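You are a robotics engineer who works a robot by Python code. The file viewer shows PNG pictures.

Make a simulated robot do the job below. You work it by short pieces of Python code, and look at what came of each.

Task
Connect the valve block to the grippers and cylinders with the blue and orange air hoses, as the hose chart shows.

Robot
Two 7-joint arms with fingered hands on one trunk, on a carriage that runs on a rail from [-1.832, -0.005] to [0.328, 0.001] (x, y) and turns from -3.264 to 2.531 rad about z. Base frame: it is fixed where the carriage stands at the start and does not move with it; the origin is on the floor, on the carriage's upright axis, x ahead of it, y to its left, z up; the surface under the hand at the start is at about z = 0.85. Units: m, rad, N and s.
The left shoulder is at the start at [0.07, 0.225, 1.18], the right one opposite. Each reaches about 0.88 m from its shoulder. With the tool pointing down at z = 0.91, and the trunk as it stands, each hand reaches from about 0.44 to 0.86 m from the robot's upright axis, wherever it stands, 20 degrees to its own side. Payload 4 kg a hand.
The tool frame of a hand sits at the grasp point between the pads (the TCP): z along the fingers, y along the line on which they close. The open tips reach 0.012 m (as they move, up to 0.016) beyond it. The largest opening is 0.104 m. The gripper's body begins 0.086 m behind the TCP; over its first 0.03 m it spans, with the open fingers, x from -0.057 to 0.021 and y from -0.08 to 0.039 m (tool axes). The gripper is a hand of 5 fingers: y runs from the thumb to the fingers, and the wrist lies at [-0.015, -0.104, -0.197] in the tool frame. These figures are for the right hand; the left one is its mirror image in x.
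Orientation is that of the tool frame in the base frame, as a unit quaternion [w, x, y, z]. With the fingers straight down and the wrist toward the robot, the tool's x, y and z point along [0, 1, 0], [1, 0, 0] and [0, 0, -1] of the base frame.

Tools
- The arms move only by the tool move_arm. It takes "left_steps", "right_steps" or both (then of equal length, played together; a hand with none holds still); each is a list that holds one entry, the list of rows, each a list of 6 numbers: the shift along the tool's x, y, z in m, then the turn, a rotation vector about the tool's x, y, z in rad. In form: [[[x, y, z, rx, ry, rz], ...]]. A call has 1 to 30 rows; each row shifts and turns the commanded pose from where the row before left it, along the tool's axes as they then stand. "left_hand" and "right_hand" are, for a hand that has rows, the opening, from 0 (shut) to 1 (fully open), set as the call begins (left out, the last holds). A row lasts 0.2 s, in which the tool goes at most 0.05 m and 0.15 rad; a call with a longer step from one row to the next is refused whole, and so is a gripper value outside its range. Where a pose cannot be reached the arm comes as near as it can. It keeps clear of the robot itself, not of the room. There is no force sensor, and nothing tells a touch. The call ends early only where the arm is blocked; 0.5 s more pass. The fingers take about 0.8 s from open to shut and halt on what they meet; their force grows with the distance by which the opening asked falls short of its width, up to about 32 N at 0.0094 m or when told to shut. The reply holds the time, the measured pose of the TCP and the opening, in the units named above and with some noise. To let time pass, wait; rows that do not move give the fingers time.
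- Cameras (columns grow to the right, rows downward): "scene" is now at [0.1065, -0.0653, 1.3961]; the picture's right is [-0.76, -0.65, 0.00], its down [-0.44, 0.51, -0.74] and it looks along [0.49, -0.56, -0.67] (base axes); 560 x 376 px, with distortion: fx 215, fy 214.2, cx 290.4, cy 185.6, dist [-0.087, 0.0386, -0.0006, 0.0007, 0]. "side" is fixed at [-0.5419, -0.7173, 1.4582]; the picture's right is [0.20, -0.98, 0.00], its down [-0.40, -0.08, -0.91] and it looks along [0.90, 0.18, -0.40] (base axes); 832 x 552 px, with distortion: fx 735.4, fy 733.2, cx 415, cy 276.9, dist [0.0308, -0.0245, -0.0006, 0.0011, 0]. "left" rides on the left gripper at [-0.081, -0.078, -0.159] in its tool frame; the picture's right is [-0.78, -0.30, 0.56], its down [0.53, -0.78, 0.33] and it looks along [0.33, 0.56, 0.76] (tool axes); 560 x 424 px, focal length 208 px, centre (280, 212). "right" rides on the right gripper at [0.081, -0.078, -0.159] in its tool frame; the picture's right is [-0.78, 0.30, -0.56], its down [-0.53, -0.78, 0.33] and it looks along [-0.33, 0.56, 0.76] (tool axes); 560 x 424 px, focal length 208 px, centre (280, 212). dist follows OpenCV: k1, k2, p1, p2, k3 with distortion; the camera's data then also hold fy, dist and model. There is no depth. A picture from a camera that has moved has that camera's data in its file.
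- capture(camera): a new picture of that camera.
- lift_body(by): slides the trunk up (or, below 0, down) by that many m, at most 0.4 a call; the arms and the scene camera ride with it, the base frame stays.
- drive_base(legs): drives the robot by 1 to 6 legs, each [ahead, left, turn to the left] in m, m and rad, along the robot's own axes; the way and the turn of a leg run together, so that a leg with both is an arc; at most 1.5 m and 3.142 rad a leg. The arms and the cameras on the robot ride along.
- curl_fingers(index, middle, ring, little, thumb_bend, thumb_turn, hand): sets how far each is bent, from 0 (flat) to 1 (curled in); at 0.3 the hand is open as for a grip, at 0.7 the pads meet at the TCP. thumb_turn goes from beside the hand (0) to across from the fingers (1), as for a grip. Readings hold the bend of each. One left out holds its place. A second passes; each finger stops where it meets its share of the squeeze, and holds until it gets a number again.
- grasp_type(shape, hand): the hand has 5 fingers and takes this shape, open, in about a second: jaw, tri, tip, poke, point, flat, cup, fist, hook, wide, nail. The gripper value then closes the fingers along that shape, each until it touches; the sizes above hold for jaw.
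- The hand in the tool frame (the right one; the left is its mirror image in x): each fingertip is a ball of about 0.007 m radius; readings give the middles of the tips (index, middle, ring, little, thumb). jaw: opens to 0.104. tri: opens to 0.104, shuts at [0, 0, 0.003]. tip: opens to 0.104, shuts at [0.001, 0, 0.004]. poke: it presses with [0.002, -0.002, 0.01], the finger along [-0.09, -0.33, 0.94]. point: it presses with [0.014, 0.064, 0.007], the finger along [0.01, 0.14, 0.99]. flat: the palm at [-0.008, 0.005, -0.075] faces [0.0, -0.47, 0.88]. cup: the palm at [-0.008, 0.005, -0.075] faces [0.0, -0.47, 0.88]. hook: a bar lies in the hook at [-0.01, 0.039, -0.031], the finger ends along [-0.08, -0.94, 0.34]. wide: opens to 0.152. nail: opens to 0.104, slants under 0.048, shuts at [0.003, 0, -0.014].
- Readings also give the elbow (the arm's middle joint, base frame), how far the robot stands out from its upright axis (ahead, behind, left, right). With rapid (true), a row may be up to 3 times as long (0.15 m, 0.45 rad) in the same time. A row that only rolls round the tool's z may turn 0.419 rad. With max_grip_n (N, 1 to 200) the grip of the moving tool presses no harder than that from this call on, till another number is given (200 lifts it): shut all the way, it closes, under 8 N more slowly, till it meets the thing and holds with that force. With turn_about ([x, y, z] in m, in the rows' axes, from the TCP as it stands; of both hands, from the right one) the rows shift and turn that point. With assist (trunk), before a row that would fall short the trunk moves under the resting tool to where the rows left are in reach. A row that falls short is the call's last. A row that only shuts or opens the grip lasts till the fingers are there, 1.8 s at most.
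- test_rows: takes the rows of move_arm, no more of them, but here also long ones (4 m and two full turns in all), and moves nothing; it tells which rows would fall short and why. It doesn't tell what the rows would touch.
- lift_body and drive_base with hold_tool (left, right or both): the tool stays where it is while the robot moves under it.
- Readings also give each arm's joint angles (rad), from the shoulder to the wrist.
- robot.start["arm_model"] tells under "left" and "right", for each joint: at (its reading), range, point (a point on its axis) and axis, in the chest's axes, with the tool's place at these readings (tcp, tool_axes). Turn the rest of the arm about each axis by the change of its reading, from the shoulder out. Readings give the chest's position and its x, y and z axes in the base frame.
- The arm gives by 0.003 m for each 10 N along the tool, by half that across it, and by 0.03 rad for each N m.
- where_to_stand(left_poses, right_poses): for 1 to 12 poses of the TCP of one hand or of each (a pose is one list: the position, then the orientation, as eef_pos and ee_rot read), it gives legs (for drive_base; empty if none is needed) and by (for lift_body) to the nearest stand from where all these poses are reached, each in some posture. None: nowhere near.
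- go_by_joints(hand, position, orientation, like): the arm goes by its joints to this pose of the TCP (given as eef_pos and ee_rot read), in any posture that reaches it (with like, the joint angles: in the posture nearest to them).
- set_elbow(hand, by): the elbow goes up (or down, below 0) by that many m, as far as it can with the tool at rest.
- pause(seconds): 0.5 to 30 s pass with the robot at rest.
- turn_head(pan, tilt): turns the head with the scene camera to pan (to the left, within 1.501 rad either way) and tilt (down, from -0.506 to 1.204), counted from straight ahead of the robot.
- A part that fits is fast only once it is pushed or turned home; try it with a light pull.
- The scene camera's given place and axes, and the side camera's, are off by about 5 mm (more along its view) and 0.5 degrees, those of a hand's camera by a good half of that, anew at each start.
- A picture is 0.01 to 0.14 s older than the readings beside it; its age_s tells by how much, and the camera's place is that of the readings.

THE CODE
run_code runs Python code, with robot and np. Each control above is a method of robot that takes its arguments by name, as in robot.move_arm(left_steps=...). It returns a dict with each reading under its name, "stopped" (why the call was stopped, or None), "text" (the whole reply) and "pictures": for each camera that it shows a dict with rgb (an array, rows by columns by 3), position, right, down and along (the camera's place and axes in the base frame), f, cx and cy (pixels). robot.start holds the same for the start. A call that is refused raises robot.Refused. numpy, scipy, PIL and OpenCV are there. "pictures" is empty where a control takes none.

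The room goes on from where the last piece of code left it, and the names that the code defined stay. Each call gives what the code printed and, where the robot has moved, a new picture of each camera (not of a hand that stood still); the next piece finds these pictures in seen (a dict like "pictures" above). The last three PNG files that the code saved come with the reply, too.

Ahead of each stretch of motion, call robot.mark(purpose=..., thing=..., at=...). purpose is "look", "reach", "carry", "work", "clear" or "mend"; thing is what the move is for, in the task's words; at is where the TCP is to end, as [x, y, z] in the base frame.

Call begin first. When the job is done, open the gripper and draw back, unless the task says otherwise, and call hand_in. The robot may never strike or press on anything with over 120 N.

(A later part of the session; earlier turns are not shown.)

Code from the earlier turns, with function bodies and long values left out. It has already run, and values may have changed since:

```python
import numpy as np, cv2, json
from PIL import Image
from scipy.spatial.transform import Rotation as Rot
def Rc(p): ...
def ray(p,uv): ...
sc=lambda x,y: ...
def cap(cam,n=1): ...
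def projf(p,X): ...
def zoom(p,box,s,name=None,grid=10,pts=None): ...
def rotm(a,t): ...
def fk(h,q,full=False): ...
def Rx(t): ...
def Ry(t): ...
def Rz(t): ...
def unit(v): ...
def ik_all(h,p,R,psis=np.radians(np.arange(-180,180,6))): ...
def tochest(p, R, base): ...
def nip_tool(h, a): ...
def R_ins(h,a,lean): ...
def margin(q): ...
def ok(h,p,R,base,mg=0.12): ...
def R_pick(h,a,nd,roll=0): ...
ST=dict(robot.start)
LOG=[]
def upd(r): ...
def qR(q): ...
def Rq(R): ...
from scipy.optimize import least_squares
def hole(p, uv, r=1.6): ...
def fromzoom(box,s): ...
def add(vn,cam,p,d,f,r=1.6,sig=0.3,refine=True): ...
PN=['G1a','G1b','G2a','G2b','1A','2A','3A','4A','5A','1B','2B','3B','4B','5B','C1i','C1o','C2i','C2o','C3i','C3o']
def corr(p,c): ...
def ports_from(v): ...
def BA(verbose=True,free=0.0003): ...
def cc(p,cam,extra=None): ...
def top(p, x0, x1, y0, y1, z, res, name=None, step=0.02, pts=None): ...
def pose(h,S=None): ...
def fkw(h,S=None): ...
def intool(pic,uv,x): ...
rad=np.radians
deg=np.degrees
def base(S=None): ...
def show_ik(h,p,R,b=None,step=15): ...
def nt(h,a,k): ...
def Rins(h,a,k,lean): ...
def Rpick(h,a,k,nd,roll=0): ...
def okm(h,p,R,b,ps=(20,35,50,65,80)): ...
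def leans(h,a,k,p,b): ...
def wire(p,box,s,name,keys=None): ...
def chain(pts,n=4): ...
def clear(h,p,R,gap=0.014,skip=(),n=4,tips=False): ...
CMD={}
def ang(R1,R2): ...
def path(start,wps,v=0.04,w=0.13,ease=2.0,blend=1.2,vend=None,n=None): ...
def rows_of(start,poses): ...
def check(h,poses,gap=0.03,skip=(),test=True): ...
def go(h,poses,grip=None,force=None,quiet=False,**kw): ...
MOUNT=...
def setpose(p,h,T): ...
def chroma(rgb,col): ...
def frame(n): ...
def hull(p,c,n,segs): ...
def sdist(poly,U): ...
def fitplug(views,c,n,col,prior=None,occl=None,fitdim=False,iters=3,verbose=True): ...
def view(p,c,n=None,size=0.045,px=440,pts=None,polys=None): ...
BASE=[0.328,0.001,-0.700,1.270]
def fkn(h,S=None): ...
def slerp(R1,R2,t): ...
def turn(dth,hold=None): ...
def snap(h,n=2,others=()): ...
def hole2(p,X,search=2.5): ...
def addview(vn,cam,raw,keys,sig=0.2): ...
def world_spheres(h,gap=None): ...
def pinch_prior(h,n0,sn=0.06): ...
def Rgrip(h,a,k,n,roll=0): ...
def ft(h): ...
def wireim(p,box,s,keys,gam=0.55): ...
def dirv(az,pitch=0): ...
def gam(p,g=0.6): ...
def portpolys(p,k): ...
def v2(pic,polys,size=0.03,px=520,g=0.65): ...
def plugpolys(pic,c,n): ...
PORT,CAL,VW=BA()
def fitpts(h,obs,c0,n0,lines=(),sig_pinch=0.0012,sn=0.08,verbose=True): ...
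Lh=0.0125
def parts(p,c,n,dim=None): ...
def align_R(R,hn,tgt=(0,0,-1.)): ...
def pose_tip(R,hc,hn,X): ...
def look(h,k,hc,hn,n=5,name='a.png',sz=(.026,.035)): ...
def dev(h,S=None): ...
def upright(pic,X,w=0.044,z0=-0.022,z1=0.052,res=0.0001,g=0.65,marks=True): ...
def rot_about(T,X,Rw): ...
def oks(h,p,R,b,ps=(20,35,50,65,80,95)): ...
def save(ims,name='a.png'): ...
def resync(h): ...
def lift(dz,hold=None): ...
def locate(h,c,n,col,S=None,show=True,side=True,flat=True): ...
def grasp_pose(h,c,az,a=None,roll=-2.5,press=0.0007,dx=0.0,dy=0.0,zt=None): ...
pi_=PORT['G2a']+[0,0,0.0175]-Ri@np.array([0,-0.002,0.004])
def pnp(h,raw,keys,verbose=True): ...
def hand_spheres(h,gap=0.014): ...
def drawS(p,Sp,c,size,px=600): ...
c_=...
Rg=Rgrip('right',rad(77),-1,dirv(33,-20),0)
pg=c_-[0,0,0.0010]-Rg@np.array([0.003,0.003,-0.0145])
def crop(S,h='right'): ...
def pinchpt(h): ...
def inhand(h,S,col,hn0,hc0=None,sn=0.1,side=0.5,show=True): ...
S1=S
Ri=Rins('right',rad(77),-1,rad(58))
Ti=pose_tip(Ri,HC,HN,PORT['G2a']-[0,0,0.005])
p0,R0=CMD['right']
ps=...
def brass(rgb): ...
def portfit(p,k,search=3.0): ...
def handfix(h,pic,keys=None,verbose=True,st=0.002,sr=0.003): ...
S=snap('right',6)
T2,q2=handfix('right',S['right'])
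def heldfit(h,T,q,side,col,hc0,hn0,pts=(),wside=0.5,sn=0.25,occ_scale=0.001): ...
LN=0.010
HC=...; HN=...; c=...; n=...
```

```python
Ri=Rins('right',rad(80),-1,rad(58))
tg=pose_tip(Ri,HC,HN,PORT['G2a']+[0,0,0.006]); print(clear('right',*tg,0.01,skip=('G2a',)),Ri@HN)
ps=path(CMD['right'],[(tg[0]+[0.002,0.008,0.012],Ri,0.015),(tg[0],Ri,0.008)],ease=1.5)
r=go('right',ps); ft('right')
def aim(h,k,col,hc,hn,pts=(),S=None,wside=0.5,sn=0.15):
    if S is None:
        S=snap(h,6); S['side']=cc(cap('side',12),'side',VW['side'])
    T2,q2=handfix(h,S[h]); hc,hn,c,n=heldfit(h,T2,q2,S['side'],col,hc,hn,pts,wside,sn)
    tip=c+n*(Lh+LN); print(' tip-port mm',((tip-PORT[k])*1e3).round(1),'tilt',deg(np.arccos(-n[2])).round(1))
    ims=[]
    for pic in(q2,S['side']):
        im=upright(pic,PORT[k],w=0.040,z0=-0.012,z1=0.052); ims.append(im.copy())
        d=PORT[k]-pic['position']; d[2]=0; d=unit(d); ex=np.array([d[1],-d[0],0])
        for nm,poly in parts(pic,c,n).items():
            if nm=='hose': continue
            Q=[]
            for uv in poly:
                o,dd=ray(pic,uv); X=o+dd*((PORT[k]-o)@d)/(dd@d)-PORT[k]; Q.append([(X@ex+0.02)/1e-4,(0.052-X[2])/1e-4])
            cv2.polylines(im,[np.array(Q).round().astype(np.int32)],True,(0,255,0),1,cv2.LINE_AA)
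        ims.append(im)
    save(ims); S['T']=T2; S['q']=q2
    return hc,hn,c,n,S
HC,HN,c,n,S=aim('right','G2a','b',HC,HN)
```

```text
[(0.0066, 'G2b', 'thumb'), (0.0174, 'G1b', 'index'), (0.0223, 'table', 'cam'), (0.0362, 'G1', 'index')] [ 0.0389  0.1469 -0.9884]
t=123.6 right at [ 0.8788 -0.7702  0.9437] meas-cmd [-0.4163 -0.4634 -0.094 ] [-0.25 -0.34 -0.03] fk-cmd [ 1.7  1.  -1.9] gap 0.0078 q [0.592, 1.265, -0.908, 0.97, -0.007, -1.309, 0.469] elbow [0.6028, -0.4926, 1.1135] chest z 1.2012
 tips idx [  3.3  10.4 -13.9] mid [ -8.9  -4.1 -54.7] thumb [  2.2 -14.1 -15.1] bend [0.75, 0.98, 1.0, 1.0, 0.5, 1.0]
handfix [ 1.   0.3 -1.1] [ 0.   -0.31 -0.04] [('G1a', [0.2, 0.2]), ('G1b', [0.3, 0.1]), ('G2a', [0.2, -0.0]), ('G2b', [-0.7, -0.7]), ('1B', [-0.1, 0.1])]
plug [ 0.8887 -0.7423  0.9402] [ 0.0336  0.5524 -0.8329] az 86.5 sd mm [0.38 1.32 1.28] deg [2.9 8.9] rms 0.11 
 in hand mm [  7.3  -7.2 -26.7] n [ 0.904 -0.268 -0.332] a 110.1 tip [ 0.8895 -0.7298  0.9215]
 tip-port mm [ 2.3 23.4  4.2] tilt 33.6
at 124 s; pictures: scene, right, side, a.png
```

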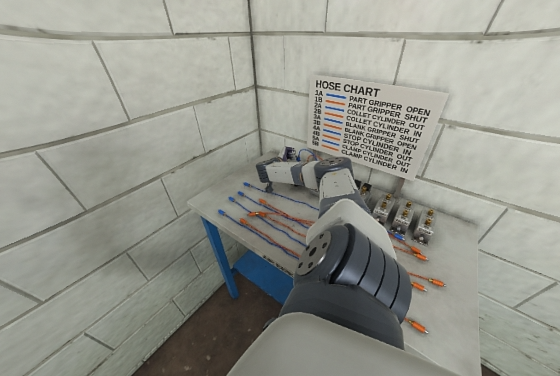

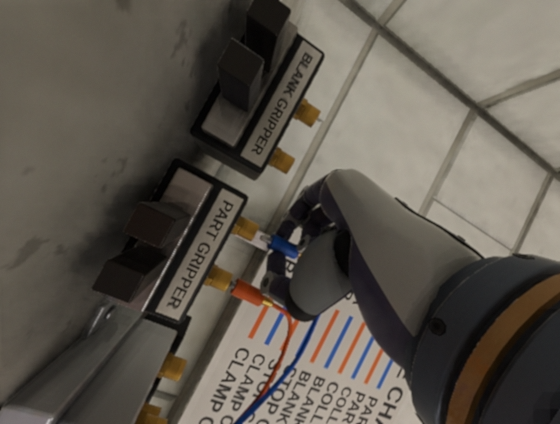

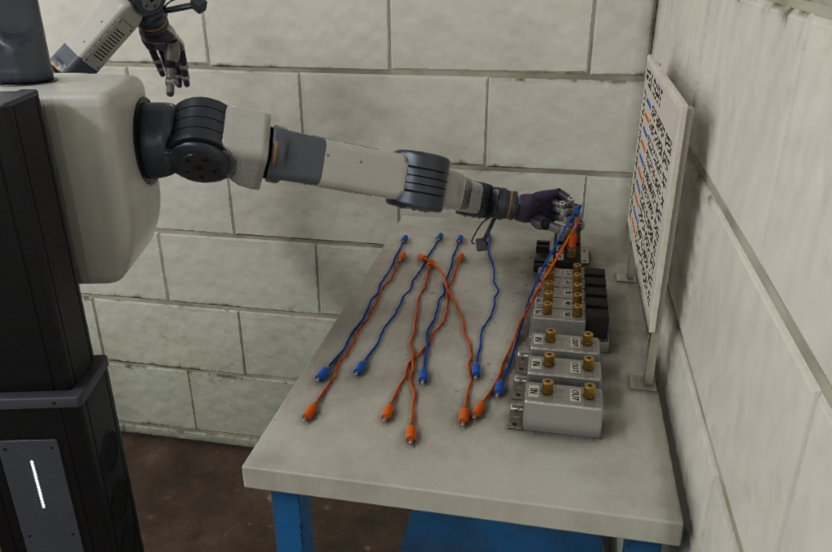

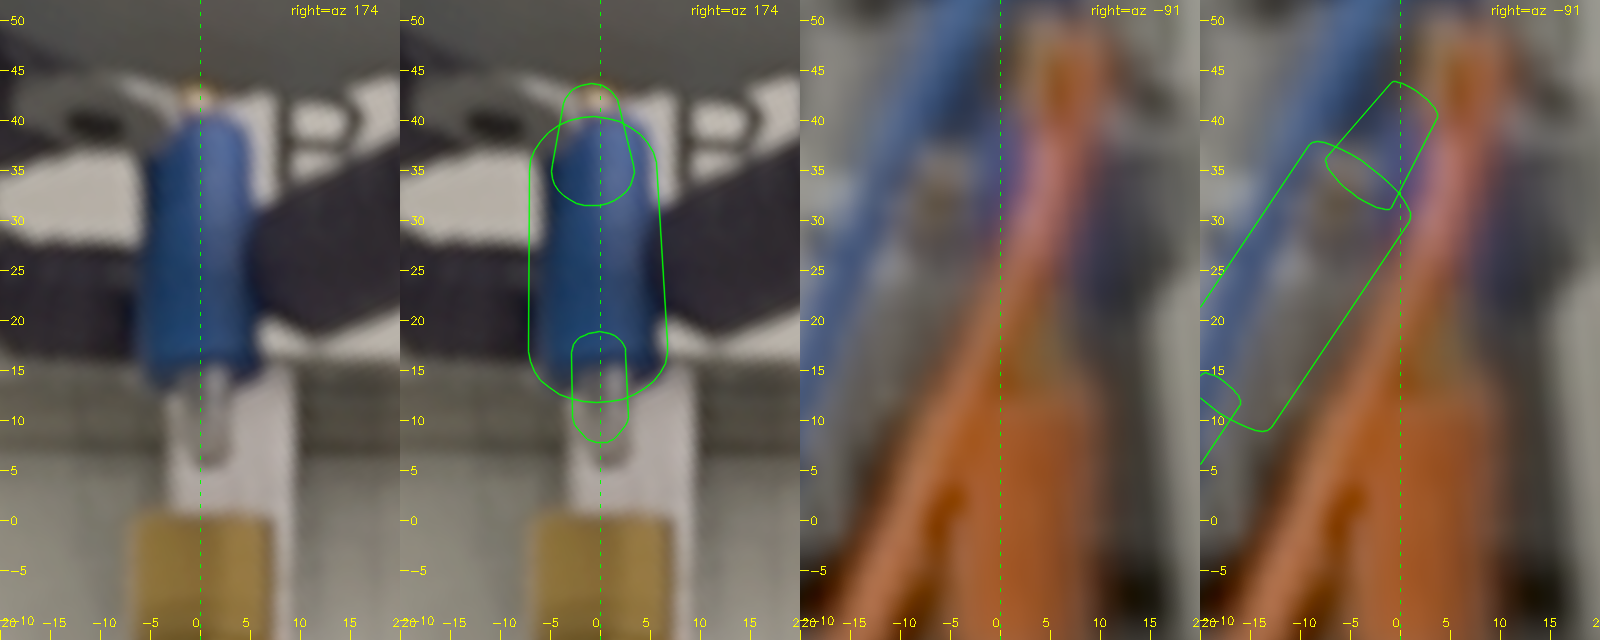

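```python
import inspect
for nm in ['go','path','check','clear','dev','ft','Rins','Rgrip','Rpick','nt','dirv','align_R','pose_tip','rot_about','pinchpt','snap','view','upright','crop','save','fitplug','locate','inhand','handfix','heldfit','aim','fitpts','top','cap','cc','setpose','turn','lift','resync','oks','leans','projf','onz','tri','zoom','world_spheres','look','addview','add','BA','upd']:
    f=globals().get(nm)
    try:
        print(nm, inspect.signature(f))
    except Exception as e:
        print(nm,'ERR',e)
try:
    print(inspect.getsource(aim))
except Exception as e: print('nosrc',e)
print(CMD['right'][0], CMD['right'][1]); print(HC,HN); print(BASE)
print([k for k in ST.keys()] if isinstance(ST,dict) else type(ST))
```

```text
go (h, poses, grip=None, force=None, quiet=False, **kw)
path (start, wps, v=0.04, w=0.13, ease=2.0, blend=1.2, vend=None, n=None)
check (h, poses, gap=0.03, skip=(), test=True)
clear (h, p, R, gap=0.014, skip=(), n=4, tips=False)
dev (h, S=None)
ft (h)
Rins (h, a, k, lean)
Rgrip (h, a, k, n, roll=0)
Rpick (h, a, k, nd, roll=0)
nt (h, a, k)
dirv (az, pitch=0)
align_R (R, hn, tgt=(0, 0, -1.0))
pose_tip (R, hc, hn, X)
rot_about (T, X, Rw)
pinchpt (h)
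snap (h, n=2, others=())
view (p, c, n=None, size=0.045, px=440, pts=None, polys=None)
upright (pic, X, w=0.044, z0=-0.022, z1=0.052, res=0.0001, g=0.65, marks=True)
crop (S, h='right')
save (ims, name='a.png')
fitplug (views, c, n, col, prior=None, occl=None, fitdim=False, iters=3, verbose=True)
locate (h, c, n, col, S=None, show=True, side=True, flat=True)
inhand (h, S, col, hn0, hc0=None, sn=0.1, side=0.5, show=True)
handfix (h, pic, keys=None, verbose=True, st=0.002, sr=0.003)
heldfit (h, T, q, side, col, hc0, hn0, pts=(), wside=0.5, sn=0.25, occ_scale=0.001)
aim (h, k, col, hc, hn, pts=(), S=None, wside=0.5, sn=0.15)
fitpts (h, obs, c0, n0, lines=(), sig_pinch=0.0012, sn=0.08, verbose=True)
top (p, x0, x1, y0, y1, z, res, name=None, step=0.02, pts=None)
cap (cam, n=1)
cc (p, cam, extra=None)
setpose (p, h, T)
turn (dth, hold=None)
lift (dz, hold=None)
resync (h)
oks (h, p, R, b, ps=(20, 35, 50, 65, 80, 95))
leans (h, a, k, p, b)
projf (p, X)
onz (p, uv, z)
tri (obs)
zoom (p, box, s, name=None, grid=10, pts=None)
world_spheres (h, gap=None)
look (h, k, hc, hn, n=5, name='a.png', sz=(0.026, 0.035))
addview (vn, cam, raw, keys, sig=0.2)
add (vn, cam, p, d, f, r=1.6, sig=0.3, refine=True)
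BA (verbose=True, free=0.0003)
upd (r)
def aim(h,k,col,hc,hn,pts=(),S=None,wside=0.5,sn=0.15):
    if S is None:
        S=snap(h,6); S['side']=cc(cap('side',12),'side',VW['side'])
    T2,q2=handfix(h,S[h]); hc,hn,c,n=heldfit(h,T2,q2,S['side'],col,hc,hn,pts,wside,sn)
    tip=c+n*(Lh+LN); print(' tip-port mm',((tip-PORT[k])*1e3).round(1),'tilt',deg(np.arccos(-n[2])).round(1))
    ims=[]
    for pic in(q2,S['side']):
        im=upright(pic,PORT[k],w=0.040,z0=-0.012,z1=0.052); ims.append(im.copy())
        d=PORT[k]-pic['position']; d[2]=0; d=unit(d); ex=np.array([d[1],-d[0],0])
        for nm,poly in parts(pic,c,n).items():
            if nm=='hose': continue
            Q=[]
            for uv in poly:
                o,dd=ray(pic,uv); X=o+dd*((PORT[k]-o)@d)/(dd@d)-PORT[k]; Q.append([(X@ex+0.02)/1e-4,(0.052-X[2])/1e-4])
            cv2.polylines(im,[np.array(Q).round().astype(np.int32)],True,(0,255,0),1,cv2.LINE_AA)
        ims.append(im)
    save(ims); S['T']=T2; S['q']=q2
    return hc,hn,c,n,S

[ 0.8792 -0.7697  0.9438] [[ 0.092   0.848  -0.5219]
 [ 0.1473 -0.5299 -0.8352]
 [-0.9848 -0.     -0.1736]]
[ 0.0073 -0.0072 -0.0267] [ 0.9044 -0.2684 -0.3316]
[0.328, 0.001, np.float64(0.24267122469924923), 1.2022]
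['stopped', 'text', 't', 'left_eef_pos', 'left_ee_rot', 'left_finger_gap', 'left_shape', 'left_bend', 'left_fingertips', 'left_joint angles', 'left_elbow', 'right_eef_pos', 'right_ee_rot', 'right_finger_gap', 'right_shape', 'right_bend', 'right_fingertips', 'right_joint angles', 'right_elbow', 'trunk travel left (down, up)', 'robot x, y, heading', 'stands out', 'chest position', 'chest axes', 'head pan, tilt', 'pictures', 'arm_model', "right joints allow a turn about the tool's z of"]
at 124 s; pictures: none, as the robot has not moved
```

```python
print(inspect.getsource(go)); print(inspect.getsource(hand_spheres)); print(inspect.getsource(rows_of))
HC=np.array([0.001,-0.001,-0.0149]); HN=unit(np.array([0.999,-0.045,0.029]))
HC,HN,c,n,S=aim('right','G2a','b',HC,HN,wside=0,sn=0.08)
Image.fromarray(gam(S['right'],0.7)).resize((1120,848),Image.BICUBIC).save('b.png')
sc=cc(cap('scene',4),'scene'); Image.fromarray(np.hstack([cv2.resize(gam(sc,0.8),(822,552)),gam(S['side'],0.8)])).save('c.png')
ft('right')
```

```text
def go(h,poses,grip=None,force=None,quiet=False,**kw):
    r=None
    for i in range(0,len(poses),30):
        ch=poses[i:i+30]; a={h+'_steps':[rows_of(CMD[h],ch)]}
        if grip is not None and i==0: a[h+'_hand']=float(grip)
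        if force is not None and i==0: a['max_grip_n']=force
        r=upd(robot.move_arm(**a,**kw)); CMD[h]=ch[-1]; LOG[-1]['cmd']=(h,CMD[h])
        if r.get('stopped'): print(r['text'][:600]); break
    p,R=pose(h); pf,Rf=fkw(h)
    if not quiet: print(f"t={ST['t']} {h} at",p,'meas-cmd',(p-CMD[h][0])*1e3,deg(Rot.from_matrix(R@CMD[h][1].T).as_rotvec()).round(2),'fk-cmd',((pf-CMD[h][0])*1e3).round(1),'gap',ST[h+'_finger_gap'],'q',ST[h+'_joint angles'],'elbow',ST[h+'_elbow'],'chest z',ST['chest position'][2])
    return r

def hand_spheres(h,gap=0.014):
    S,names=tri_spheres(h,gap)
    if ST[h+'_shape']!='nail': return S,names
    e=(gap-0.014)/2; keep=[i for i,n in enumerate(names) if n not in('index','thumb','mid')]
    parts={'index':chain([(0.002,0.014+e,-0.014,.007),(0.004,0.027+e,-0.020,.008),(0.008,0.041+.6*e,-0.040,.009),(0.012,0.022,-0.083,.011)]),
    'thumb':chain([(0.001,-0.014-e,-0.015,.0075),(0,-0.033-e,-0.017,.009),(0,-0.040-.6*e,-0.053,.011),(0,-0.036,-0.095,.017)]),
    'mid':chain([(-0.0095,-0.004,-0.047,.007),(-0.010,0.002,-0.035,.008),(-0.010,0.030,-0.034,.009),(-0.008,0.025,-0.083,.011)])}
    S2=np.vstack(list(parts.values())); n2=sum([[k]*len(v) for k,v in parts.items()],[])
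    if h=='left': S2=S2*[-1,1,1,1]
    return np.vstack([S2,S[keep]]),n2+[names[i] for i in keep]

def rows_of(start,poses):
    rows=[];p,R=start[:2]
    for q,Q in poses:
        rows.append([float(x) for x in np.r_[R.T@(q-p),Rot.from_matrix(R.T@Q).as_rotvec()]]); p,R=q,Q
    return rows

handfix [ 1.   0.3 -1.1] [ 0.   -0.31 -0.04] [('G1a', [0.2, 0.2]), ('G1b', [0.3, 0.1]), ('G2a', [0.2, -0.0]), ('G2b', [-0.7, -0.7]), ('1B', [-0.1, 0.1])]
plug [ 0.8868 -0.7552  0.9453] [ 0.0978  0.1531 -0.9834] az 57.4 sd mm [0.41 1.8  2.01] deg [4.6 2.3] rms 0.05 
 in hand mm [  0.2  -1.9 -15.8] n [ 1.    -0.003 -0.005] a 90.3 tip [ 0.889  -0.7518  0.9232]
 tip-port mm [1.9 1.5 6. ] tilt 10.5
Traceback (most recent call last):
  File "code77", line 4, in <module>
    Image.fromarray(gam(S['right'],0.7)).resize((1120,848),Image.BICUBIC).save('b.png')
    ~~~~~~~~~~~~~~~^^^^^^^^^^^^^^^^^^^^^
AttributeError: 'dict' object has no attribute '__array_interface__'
at 124 s; pictures: a.png
```

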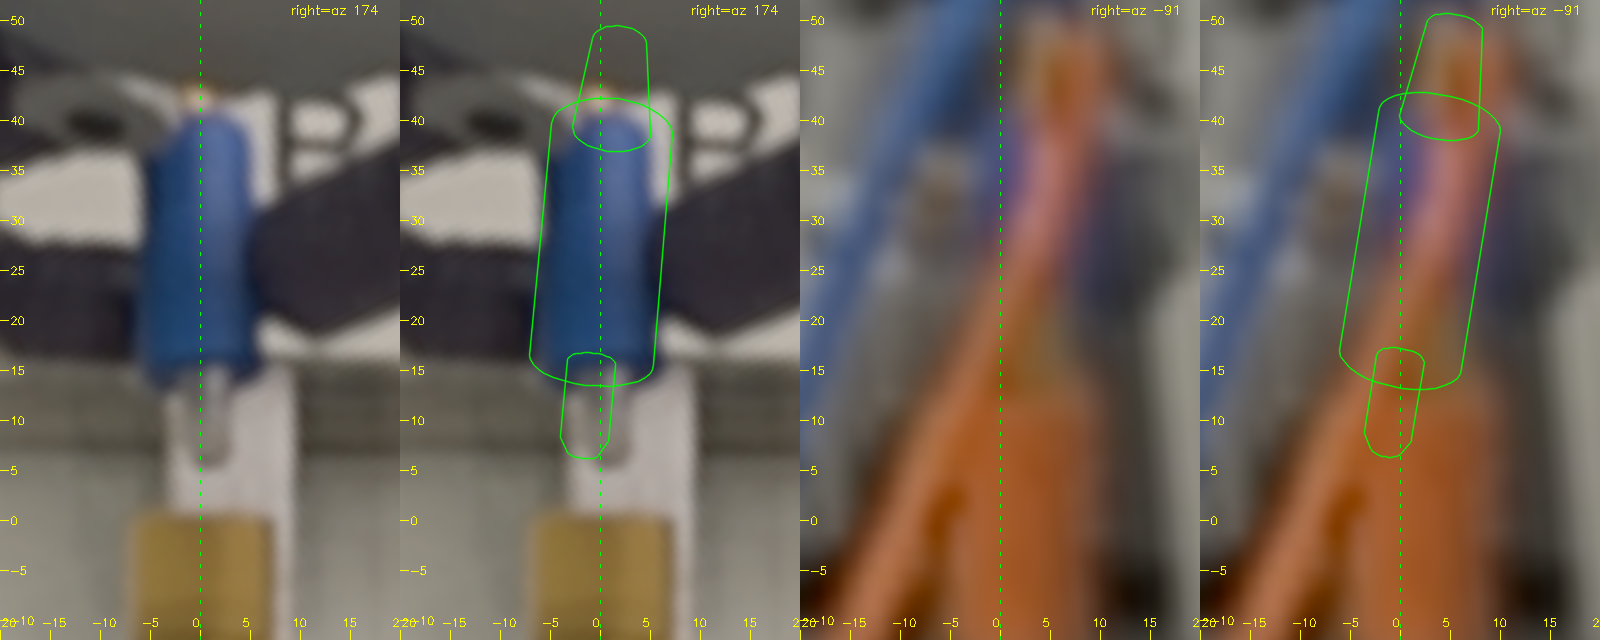

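```python
h='right'
HC=np.array([0.001,-0.001,-0.0149]); HN=unit(np.array([0.999,-0.045,0.029]))
robot.mark(purpose='work',thing='blue hose plug into PART GRIPPER OPEN port',at=[0.880,-0.767,0.931])
p,R=CMD[h]
go(h,path(CMD[h],[(p+[0.0005,0,-0.003],R),(p+[0.0005,0.0003,-0.008],R)],v=0.004,ease=1))
print(dev(h)); ft(h)
def peek(h,k,name='a.png',n=6,side=True,fix=True):
    S=snap(h,n); 
    T2,q2=handfix(h,S[h]) if fix else (CMD[h],S[h])
    ims=[upright(q2,PORT[k],w=0.044,z0=-0.012,z1=0.052)]
    if side:
        S['side']=cc(cap('side',10),'side',VW['side']); ims.append(upright(S['side'],PORT[k],w=0.044,z0=-0.012,z1=0.052))
    S['T']=T2; S['q']=q2; S['ims']=ims; save(ims,name); return S
S=peek(h,'G2a')
```

```text
t=124.8 right at [ 0.8797 -0.7706  0.9368] meas-cmd [-0.0163 -1.1634  1.006 ] [-0.14 -0.36 -0.14] fk-cmd [ 1.1  0.6 -0.4] gap 0.0079 q [0.588, 1.251, -0.909, 0.951, -0.016, -1.3, 0.482] elbow [0.6031, -0.4917, 1.109] chest z 1.2012
(array([-1.6, -1.5,  0.4]), array([-0.18, -0.36, -0.14]))
 tips idx [  3.3  10.4 -13.9] mid [ -8.9  -4.1 -54.7] thumb [  2.2 -14.1 -15.1] bend [0.75, 0.98, 1.0, 1.0, 0.5, 1.0]
handfix [-0.1  0.  -0.1] [-0.   -0.38 -0.03] [('G1a', [0.3, 0.3]), ('G1b', [0.4, 0.2]), ('G2a', [-0.1, -0.1]), ('G2b', [-0.5, -0.7]), ('1B', [-0.1, 0.1])]
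at 125 s; pictures: scene, right, side, a.png
```

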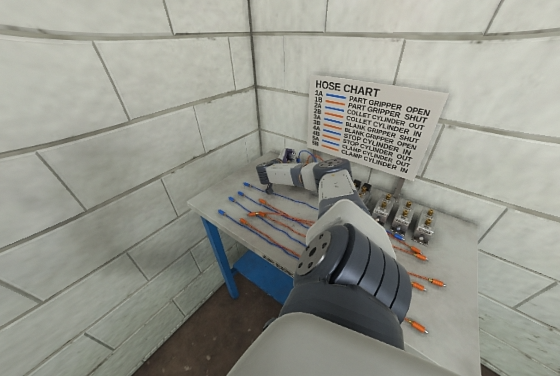

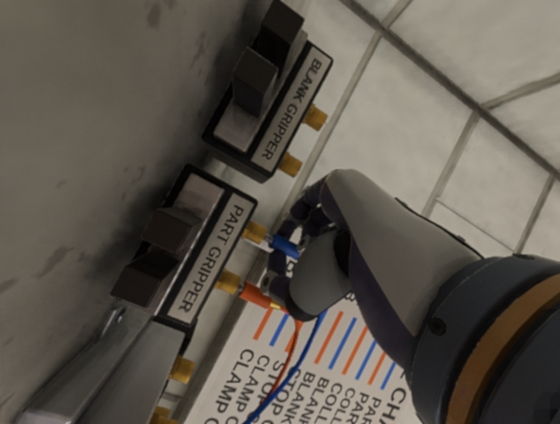

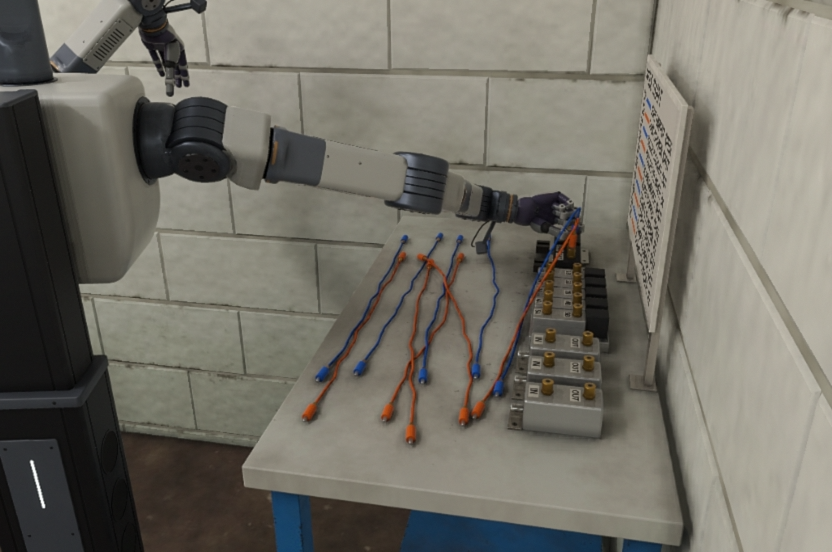

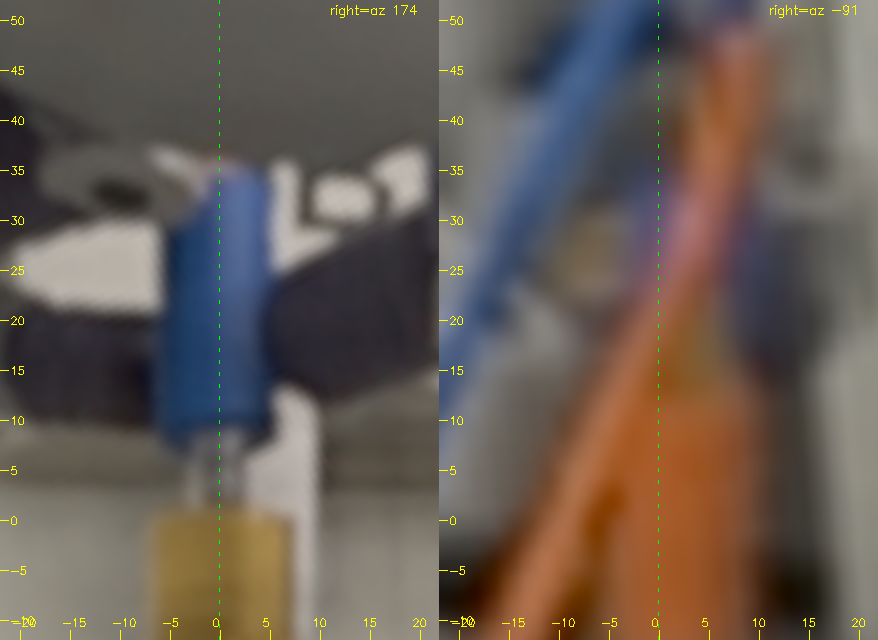

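```python
p,R=CMD[h]
go(h,path(CMD[h],[(p+[0.0,0.0018,-0.004],R)],v=0.003,ease=1))
print(dev(h)); ft(h)
S=peek(h,'G2a')
```

```text
t=126.1 right at [ 0.8798 -0.7671  0.9334] meas-cmd [0.0837 0.5366 1.606 ] [-0.14 -0.36 -0.14] fk-cmd [1.7 0.3 1. ] gap 0.0072 q [0.588, 1.243, -0.909, 0.944, -0.021, -1.299, 0.485] elbow [0.6042, -0.4875, 1.1049] chest z 1.2012
(array([-0.8, -2.1,  1.3]), array([-0.18, -0.36, -0.12]))
 tips idx [  4.3   9.3 -14.6] mid [ -9.   -2.  -57.5] thumb [  1.8 -12.3 -16.2] bend [0.75, 1.0, 1.0, 1.0, 0.5, 1.0]
handfix [ 0.4 -0.3  0.5] [ 0.   -0.43 -0.02] [('G1a', [0.3, 0.3]), ('G1b', [0.3, 0.2]), ('G2a', [-0.0, -0.1]), ('G2b', [-0.4, -0.7]), ('1B', [-0.1, 0.1])]
at 126 s; pictures: scene, right, side, a.png
```

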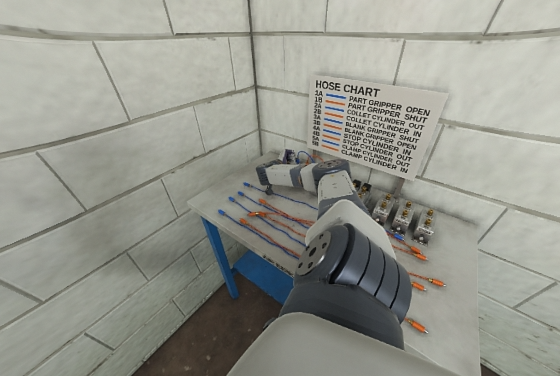

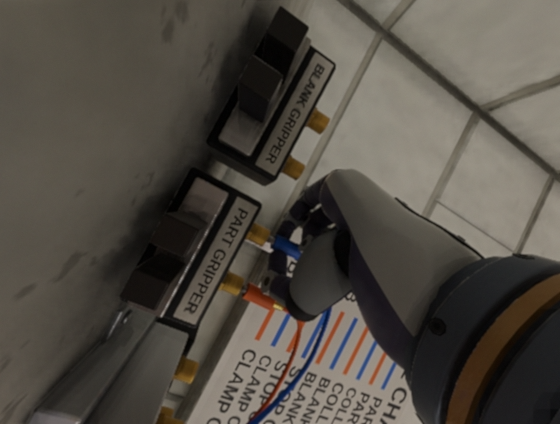

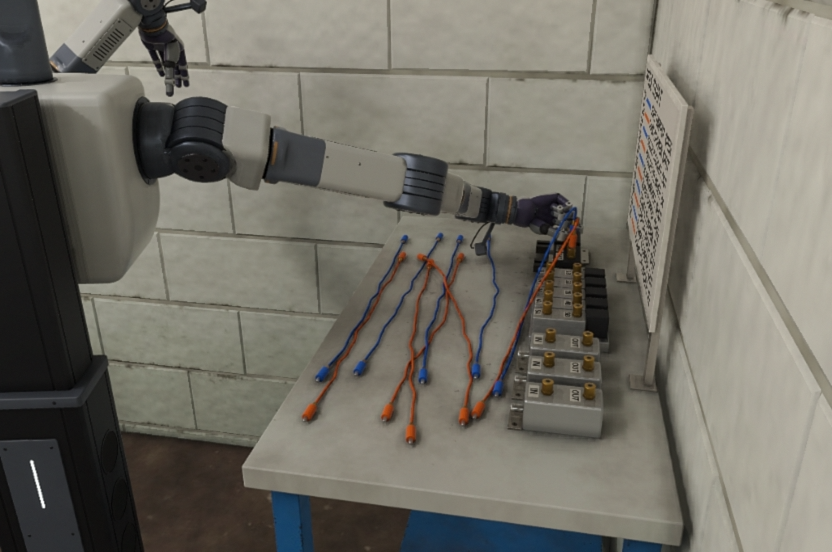

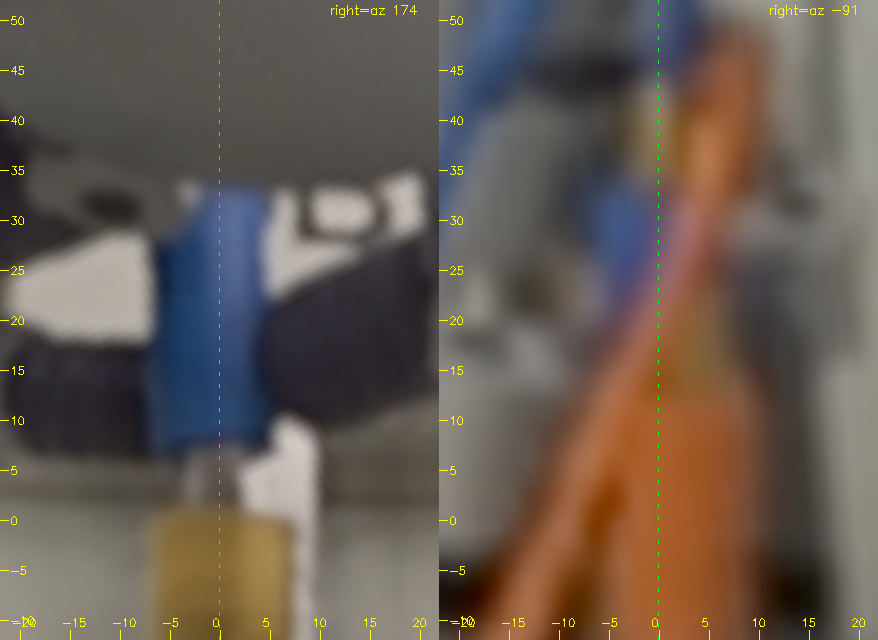

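```python
p,R=CMD[h]
go(h,path(CMD[h],[(p+[-0.0008,-0.0003,-0.0035],R)],v=0.002,ease=1),grip=0,force=13)
print(dev(h)); ft(h)
S=peek(h,'G2a')
```

```text
t=127.0 right at [ 0.8793 -0.7693  0.9318] meas-cmd [ 0.3837 -1.3634  3.506 ] [-0.2  -0.4  -0.21] fk-cmd [0.1 0.3 3.6] gap 0.0056 q [0.585, 1.239, -0.909, 0.937, -0.023, -1.297, 0.49] elbow [0.6035, -0.4894, 1.1046] chest z 1.2025
(array([-1.1, -2.5,  2.4]), array([-0.22, -0.38, -0.25]))
 tips idx [  4.3   9.3 -14.6] mid [ -9.   -2.  -57.5] thumb [  1.7 -12.2 -16.6] bend [0.75, 1.0, 1.0, 1.0, 0.5, 1.0]
handfix [ 0.7 -0.7  2.1] [ 0.01 -0.56 -0.02] [('G1a', [0.2, 0.3]), ('G1b', [0.3, 0.2]), ('G2a', [0.2, -0.0]), ('G2b', [-0.5, -0.9]), ('1B', [-0.1, 0.1])]
at 127 s; pictures: scene, side, a.png
```

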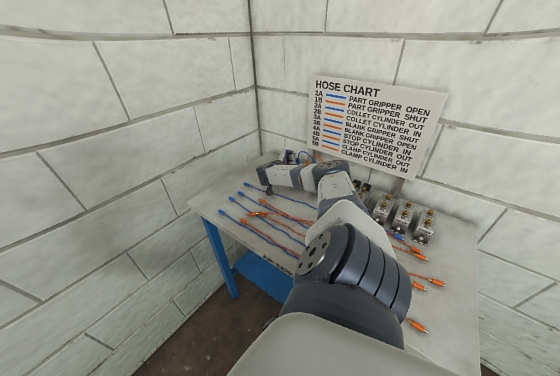

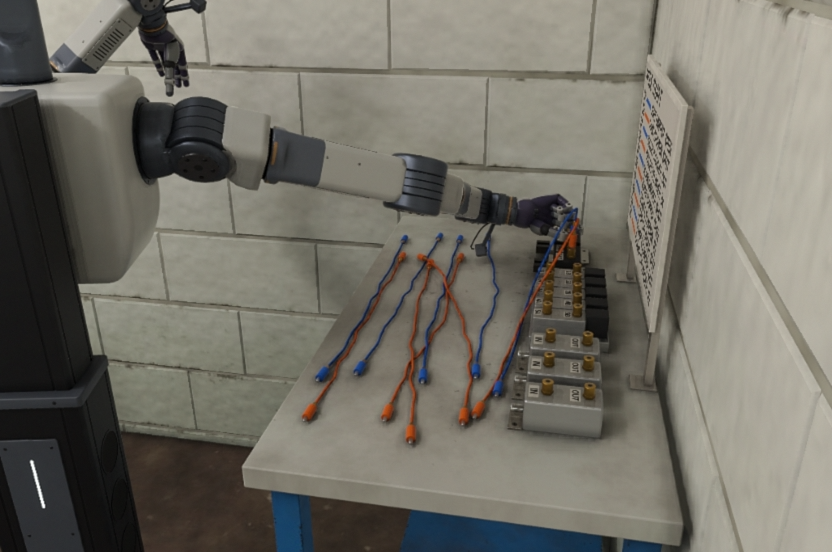

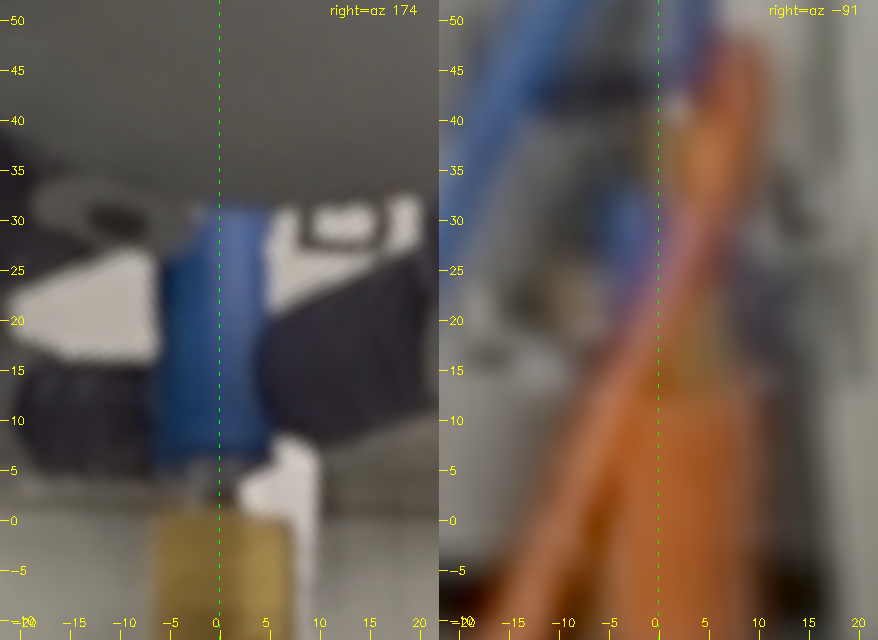

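```python
p,R=CMD[h]
go(h,[(p+[-0.0003,0,-0.001],R),(p+[-0.0003,0,-0.001],R)])
print(dev(h))
p,R=CMD[h]
go(h,path(CMD[h],[(p+[0,0,0.0065],R)],v=0.003,ease=1))
print(dev(h)); ft(h)
S=peek(h,'G2a')
```

```text
t=127.5 right at [ 0.879  -0.7692  0.9314] meas-cmd [ 0.3837 -1.2634  4.106 ] [-0.28 -0.46  0.07] fk-cmd [0.2 0.2 3.9] gap 0.0056 q [0.583, 1.239, -0.909, 0.937, -0.023, -1.295, 0.492] elbow [0.6035, -0.4894, 1.1046] chest z 1.2025
(array([-0.9, -2.6,  2.6]), array([-0.2 , -0.39, -0.16]))
t=128.8 right at [ 0.8793 -0.7678  0.9335] meas-cmd [ 0.6837  0.1366 -0.294 ] [-0.11 -0.26 -0.02] fk-cmd [-0.2  0.2  1.2] gap 0.0056 q [0.583, 1.248, -0.908, 0.953, -0.017, -1.304, 0.485] elbow [0.6032, -0.4872, 1.1038] chest z 1.2036
(array([-1.1, -1.4, -0.2]), array([-0.17, -0.25, -0.17]))
 tips idx [  4.1   8.8 -12.6] mid [ -9.   -2.  -57.5] thumb [  1.9 -13.4 -15.2] bend [0.75, 1.0, 1.0, 1.0, 0.5, 1.0]
handfix [ 1.2  0.  -1.5] [-0.   -0.35 -0.02] [('G1a', [0.3, 0.2]), ('G1b', [0.2, 0.2]), ('G2a', [-0.1, -0.1]), ('G2b', [-0.4, -0.7]), ('1B', [-0.1, 0.1])]
at 129 s; pictures: scene, side, a.png
```

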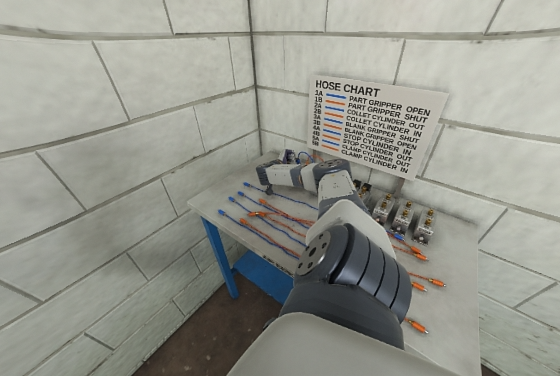

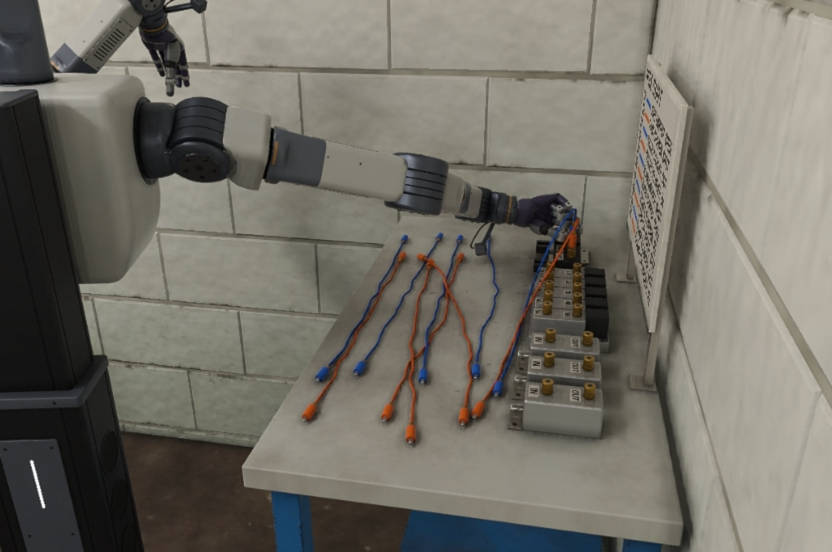

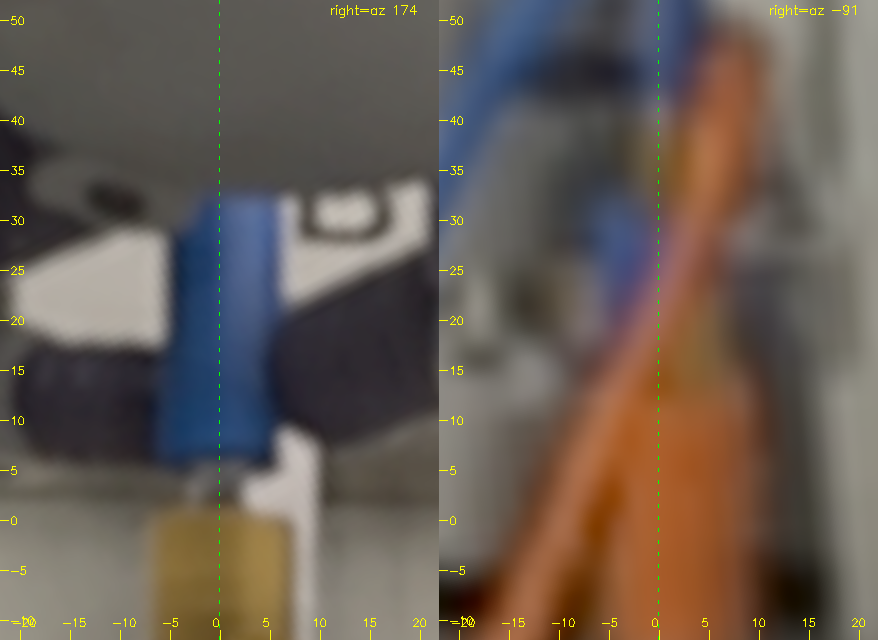

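```python
p,R=CMD[h]
go(h,[(p+[0,0,0.0012],R),(p+[0,0,0.0022],R)])
print(dev(h)); ft(h)
S=peek(h,'G2a')
```

```text
t=129.8 right at [ 0.8788 -0.7686  0.9346] meas-cmd [ 0.1837 -0.6634 -1.394 ] [-0.11 -0.26 -0.02] fk-cmd [0.4 0.1 0.3] gap 0.0061 q [0.583, 1.251, -0.906, 0.958, -0.017, -1.306, 0.482] elbow [0.6031, -0.4878, 1.1084] chest z 1.2036
(array([-0.8, -1.2, -0.6]), array([-0.21, -0.23, -0.11]))
 tips idx [  3.4   7.5 -14.1] mid [ -9.   -2.  -57.5] thumb [  1.9 -13.4 -15.2] bend [0.75, 1.0, 1.0, 1.0, 0.5, 1.0]
handfix [ 1.  -0.4 -0. ] [-0.   -0.36 -0.03] [('G1a', [0.3, 0.3]), ('G1b', [0.4, 0.2]), ('G2a', [-0.2, -0.2]), ('G2b', [-0.5, -0.8]), ('1B', [-0.0, 0.2])]
at 130 s; pictures: scene, right, side, a.png
```

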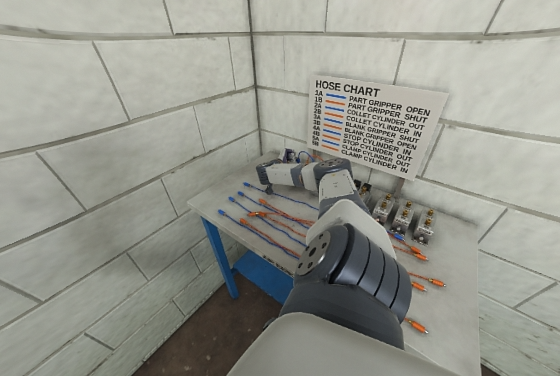

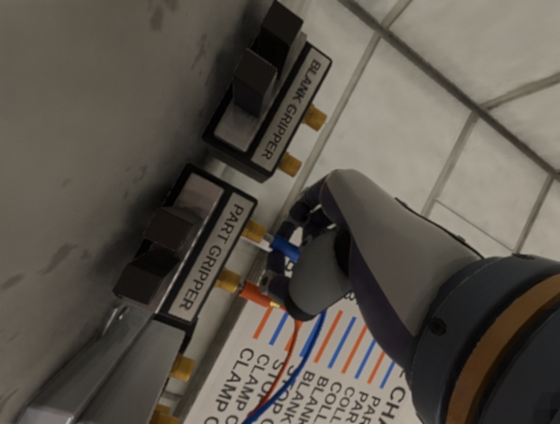

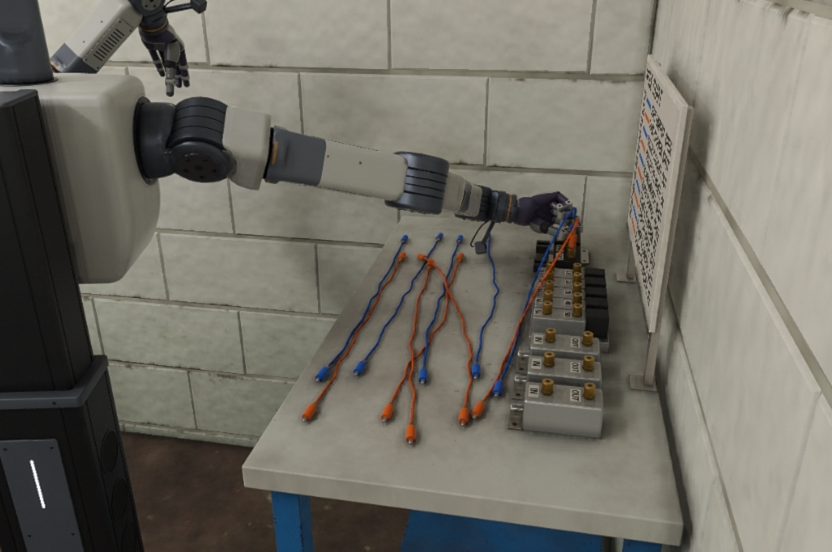

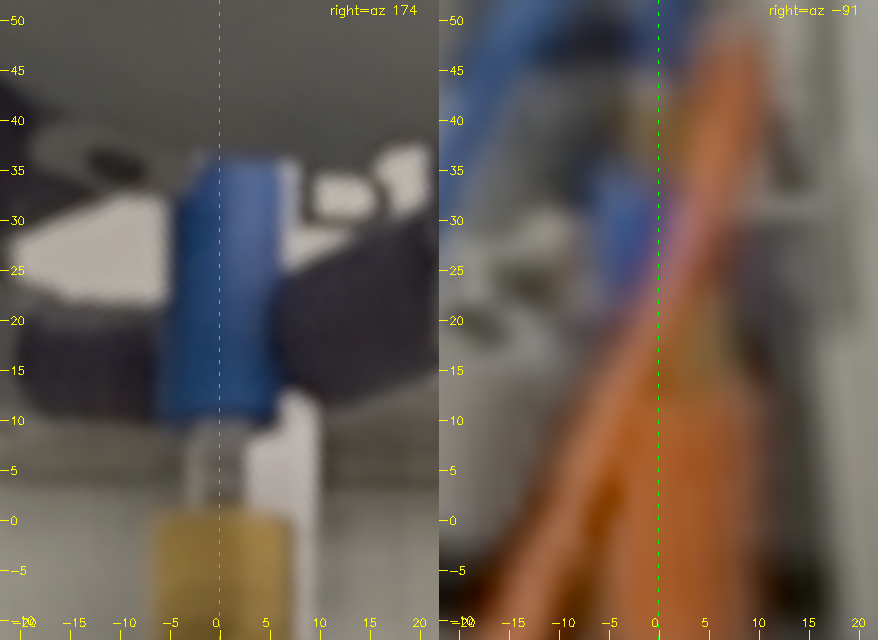

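```python
for i,L in enumerate(LOG):
    if 'cmd' in L and L['cmd'][0]=='right':
        c=L['cmd'][1]
        if abs(c[0][1]+0.76)<0.03 and c[0][2]<0.96 and c[0][2]>0.90:
            print(i,L['t'],L['right_shape'],'cmd',(c[0]*1e3).round(1),'meas-cmd',((np.array(L['right_eef_pos'])-c[0])*1e3).round(1),'dev',*dev('right',L),'gap',L['right_finger_gap'],'chz',L['chest position'][2])
print(ST['text'])
```

```text
24 70.8 tri cmd [ 842.  -749.3  955.1] meas-cmd [-0.6  0.6  0.5] dev [270.9 291.1 -67.3] [ 0.05 -0.04 25.23] gap 0.0078 chz 1.2704
25 72.0 tri cmd [ 844.3 -748.6  941.1] meas-cmd [-1.9  0.7  1. ] dev [270.5 292.6 -67.2] [-0.47 -0.05 25.33] gap 0.0079 chz 1.2704
26 73.4 tri cmd [ 844.8 -747.6  928.6] meas-cmd [-0.5  0.   6.1] dev [270.8 291.5 -64.3] [-0.64 -0.13 25.22] gap 0.0078 chz 1.2699
27 74.5 tri cmd [ 844.8 -747.6  925.6] meas-cmd [-0.1  1.4  6.3] dev [270.8 292.9 -62.9] [-0.28 -0.41 25.36] gap 0.0055 chz 1.2699
28 75.5 tri cmd [ 844.8 -747.6  935.6] meas-cmd [-0.3  1.2 -1.8] dev [269.8 292.9 -68.3] [-0.04 -0.09 25.31] gap 0.0053 chz 1.2712
29 76.5 tri cmd [ 843.4 -748.5  926.9] meas-cmd [-0.9  0.5  7.7] dev [271.3 291.8 -62.7] [-0.03 -0.48 25.16] gap 0.0053 chz 1.2698
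30 77.5 tri cmd [ 843.4 -748.5  938.4] meas-cmd [-2.2  0.2 -1.9] dev [269.9 292.  -69.8] [ 0.27 -0.08 25.23] gap 0.0052 chz 1.2712
31 78.3 tri cmd [ 843.4 -748.5  933.9] meas-cmd [-2.3  0.1  2.3] dev [269.9 292.1 -67.5] [-0.01 -0.04 25.34] gap 0.0058 chz 1.2703
51 123.6 nail cmd [ 879.2 -769.7  943.8] meas-cmd [-0.4 -0.5 -0.1] dev [-1.3 -0.9 -0.8] [-0.14 -0.19 -0.17] gap 0.0078 chz 1.2012
52 124.8 nail cmd [ 879.7 -769.4  935.8] meas-cmd [-0.  -1.2  1. ] dev [-1.6 -1.5  0.4] [-0.18 -0.36 -0.14] gap 0.0079 chz 1.2012
53 126.1 nail cmd [ 879.7 -767.6  931.8] meas-cmd [0.1 0.5 1.6] dev [-0.8 -2.1  1.3] [-0.18 -0.36 -0.12] gap 0.0072 chz 1.2012
54 127.0 nail cmd [ 878.9 -767.9  928.3] meas-cmd [ 0.4 -1.4  3.5] dev [-1.1 -2.5  2.4] [-0.22 -0.38 -0.25] gap 0.0056 chz 1.2025
55 127.5 nail cmd [ 878.6 -767.9  927.3] meas-cmd [ 0.4 -1.3  4.1] dev [-0.9 -2.6  2.6] [-0.2  -0.39 -0.16] gap 0.0056 chz 1.2025
56 128.8 nail cmd [ 878.6 -767.9  933.8] meas-cmd [ 0.7  0.1 -0.3] dev [-1.1 -1.4 -0.2] [-0.17 -0.25 -0.17] gap 0.0056 chz 1.2036
57 129.8 nail cmd [ 878.6 -767.9  936. ] meas-cmd [ 0.2 -0.7 -1.4] dev [-0.8 -1.2 -0.6] [-0.21 -0.23 -0.11] gap 0.0061 chz 1.2036
t: 0.0
left_eef_pos: [0.6062, -0.055, 1.1695]
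left_ee_rot: [-0.001, 0.707, 0.707, 0.0]
left_finger_gap: 0.1033
left_shape: jaw
left_bend: [0.3, 0.3, 0.3, 0.3, 0.3, 0.97]
left_fingertips: [[-0.0064, 0.0582, 0.0035], [0.0105, 0.0589, 0.005], [0.028, 0.0596, -0.0005], [0.0429, 0.0568, -0.0197], [0.0005, -0.0593, 0.003]]
left_joint angles: [1.45, -0.098, -0.754, 1.346, 0.506, -1.986, 0.848]
left_elbow: [0.4053, 0.1783, 1.1533]
right_eef_pos: [0.3957, -0.4298, 1.131]
right_ee_rot: [0.001, 0.707, 0.708, -0.001]
right_finger_gap: 0.1036
right_shape: jaw
right_bend: [0.3, 0.3, 0.3, 0.3, 0.3, 0.97]
right_fingertips: [[0.006, 0.0579, 0.0032], [-0.0105, 0.0595, 0.0042], [-0.0282, 0.0596, 0.0009], [-0.0432, 0.0574, -0.0194], [-0.0002, -0.0583, 0.0021]]
right_joint angles: [0.166, 1.269, 0.613, 2.164, 1.408, -1.81, 0.415]
right_elbow: [0.1006, -0.5551, 1.0932]
trunk travel left (down, up): [-0.675, 0.265]
robot x, y, heading: [-0.0005, 0.0008, 0.001]
stands out: [0.683, 2.053, 0.285, 0.625]
chest position: [0.0002, -0.0004, 1.1793]
chest axes: [[1.0, 0.0, 0.0], [0.0, 1.0, 0.0], [0.0, 0.0, 1.0]]
head pan, tilt: [-0.859, 0.731]
at 130 s; pictures: none, as the robot has not moved
```

```python
def meas(h,n=12):
    P=[];Z=[];Q=[]
    for i in range(n):
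        r=robot.capture(camera=h); P.append(r[h+'_eef_pos']); Z.append(r['chest position'][2]); Q.append(r[h+'_ee_rot'])
    d=(np.mean(P,0)-CMD[h][0])*1e3; print(' meas-cmd avg',d.round(2),'sd',(np.std(P,0)*1e3).round(2),'chz',np.round(np.mean(Z),4)); return d
meas(h)
robot.mark(purpose='mend',thing='blue hose plug, freed by the pull, into PART GRIPPER OPEN port again',at=[0.8786,-0.768,0.925])
p,R=CMD[h]
go(h,path(CMD[h],[(p+[0,0,0.006],R)],v=0.004,ease=1))
meas(h)
S=peek(h,'G2a')
```

```text
Traceback (most recent call last):
  File "code84", line 6, in <module>
    meas(h)
    ~~~~^^^
  File "code84", line 4, in meas
    r=robot.capture(camera=h); P.append(r[h+'_eef_pos']); Z.append(r['chest position'][2]); Q.append(r[h+'_ee_rot'])
                                        ~^^^^^^^^^^^^^^
KeyError: 'right_eef_pos'
at 130 s; pictures: none, as the robot has not moved
```

```python
def meas(h,n=10):
    p=cap(h,n); Rc_=np.stack([p['right'],p['down'],p['along']],1); R=Rc_@MOUNT[h][1].T; t=p['position']-R@MOUNT[h][0]
    d=(t-CMD[h][0])*1e3; print(' meas-cmd avg',d.round(2),'sd',(p['sd'][0]*1e3).round(2)); return d
meas(h)
robot.mark(purpose='mend',thing='blue hose plug, freed by the pull, into PART GRIPPER OPEN port again',at=[0.8786,-0.768,0.925])
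p,R=CMD[h]
go(h,path(CMD[h],[(p+[0,0,0.006],R)],v=0.004,ease=1))
meas(h)
S=peek(h,'G2a')
```

```text
meas-cmd avg [-0.79  1.56  1.2 ] sd [0. 0. 0.]
t=131.3 right at [ 0.879  -0.7679  0.9427] meas-cmd [0.3837 0.0366 0.706 ] [-0.11 -0.26 -0.02] fk-cmd [-0.8 -0.5  2.4] gap 0.006 q [0.583, 1.267, -0.901, 0.977, -0.009, -1.314, 0.473] elbow [0.5993, -0.4912, 1.1107] chest z 1.2037
 meas-cmd avg [-0.26  1.1   0.54] sd [0. 0. 0.]
handfix [ 0.7 -0.1 -0.3] [ 0.   -0.32 -0.04] [('G1a', [0.2, 0.2]), ('G1b', [0.3, 0.2]), ('G2a', [0.1, -0.1]), ('G2b', [-0.5, -0.6]), ('1B', [-0.1, 0.1])]
at 131 s; pictures: scene, right, side, a.png
```

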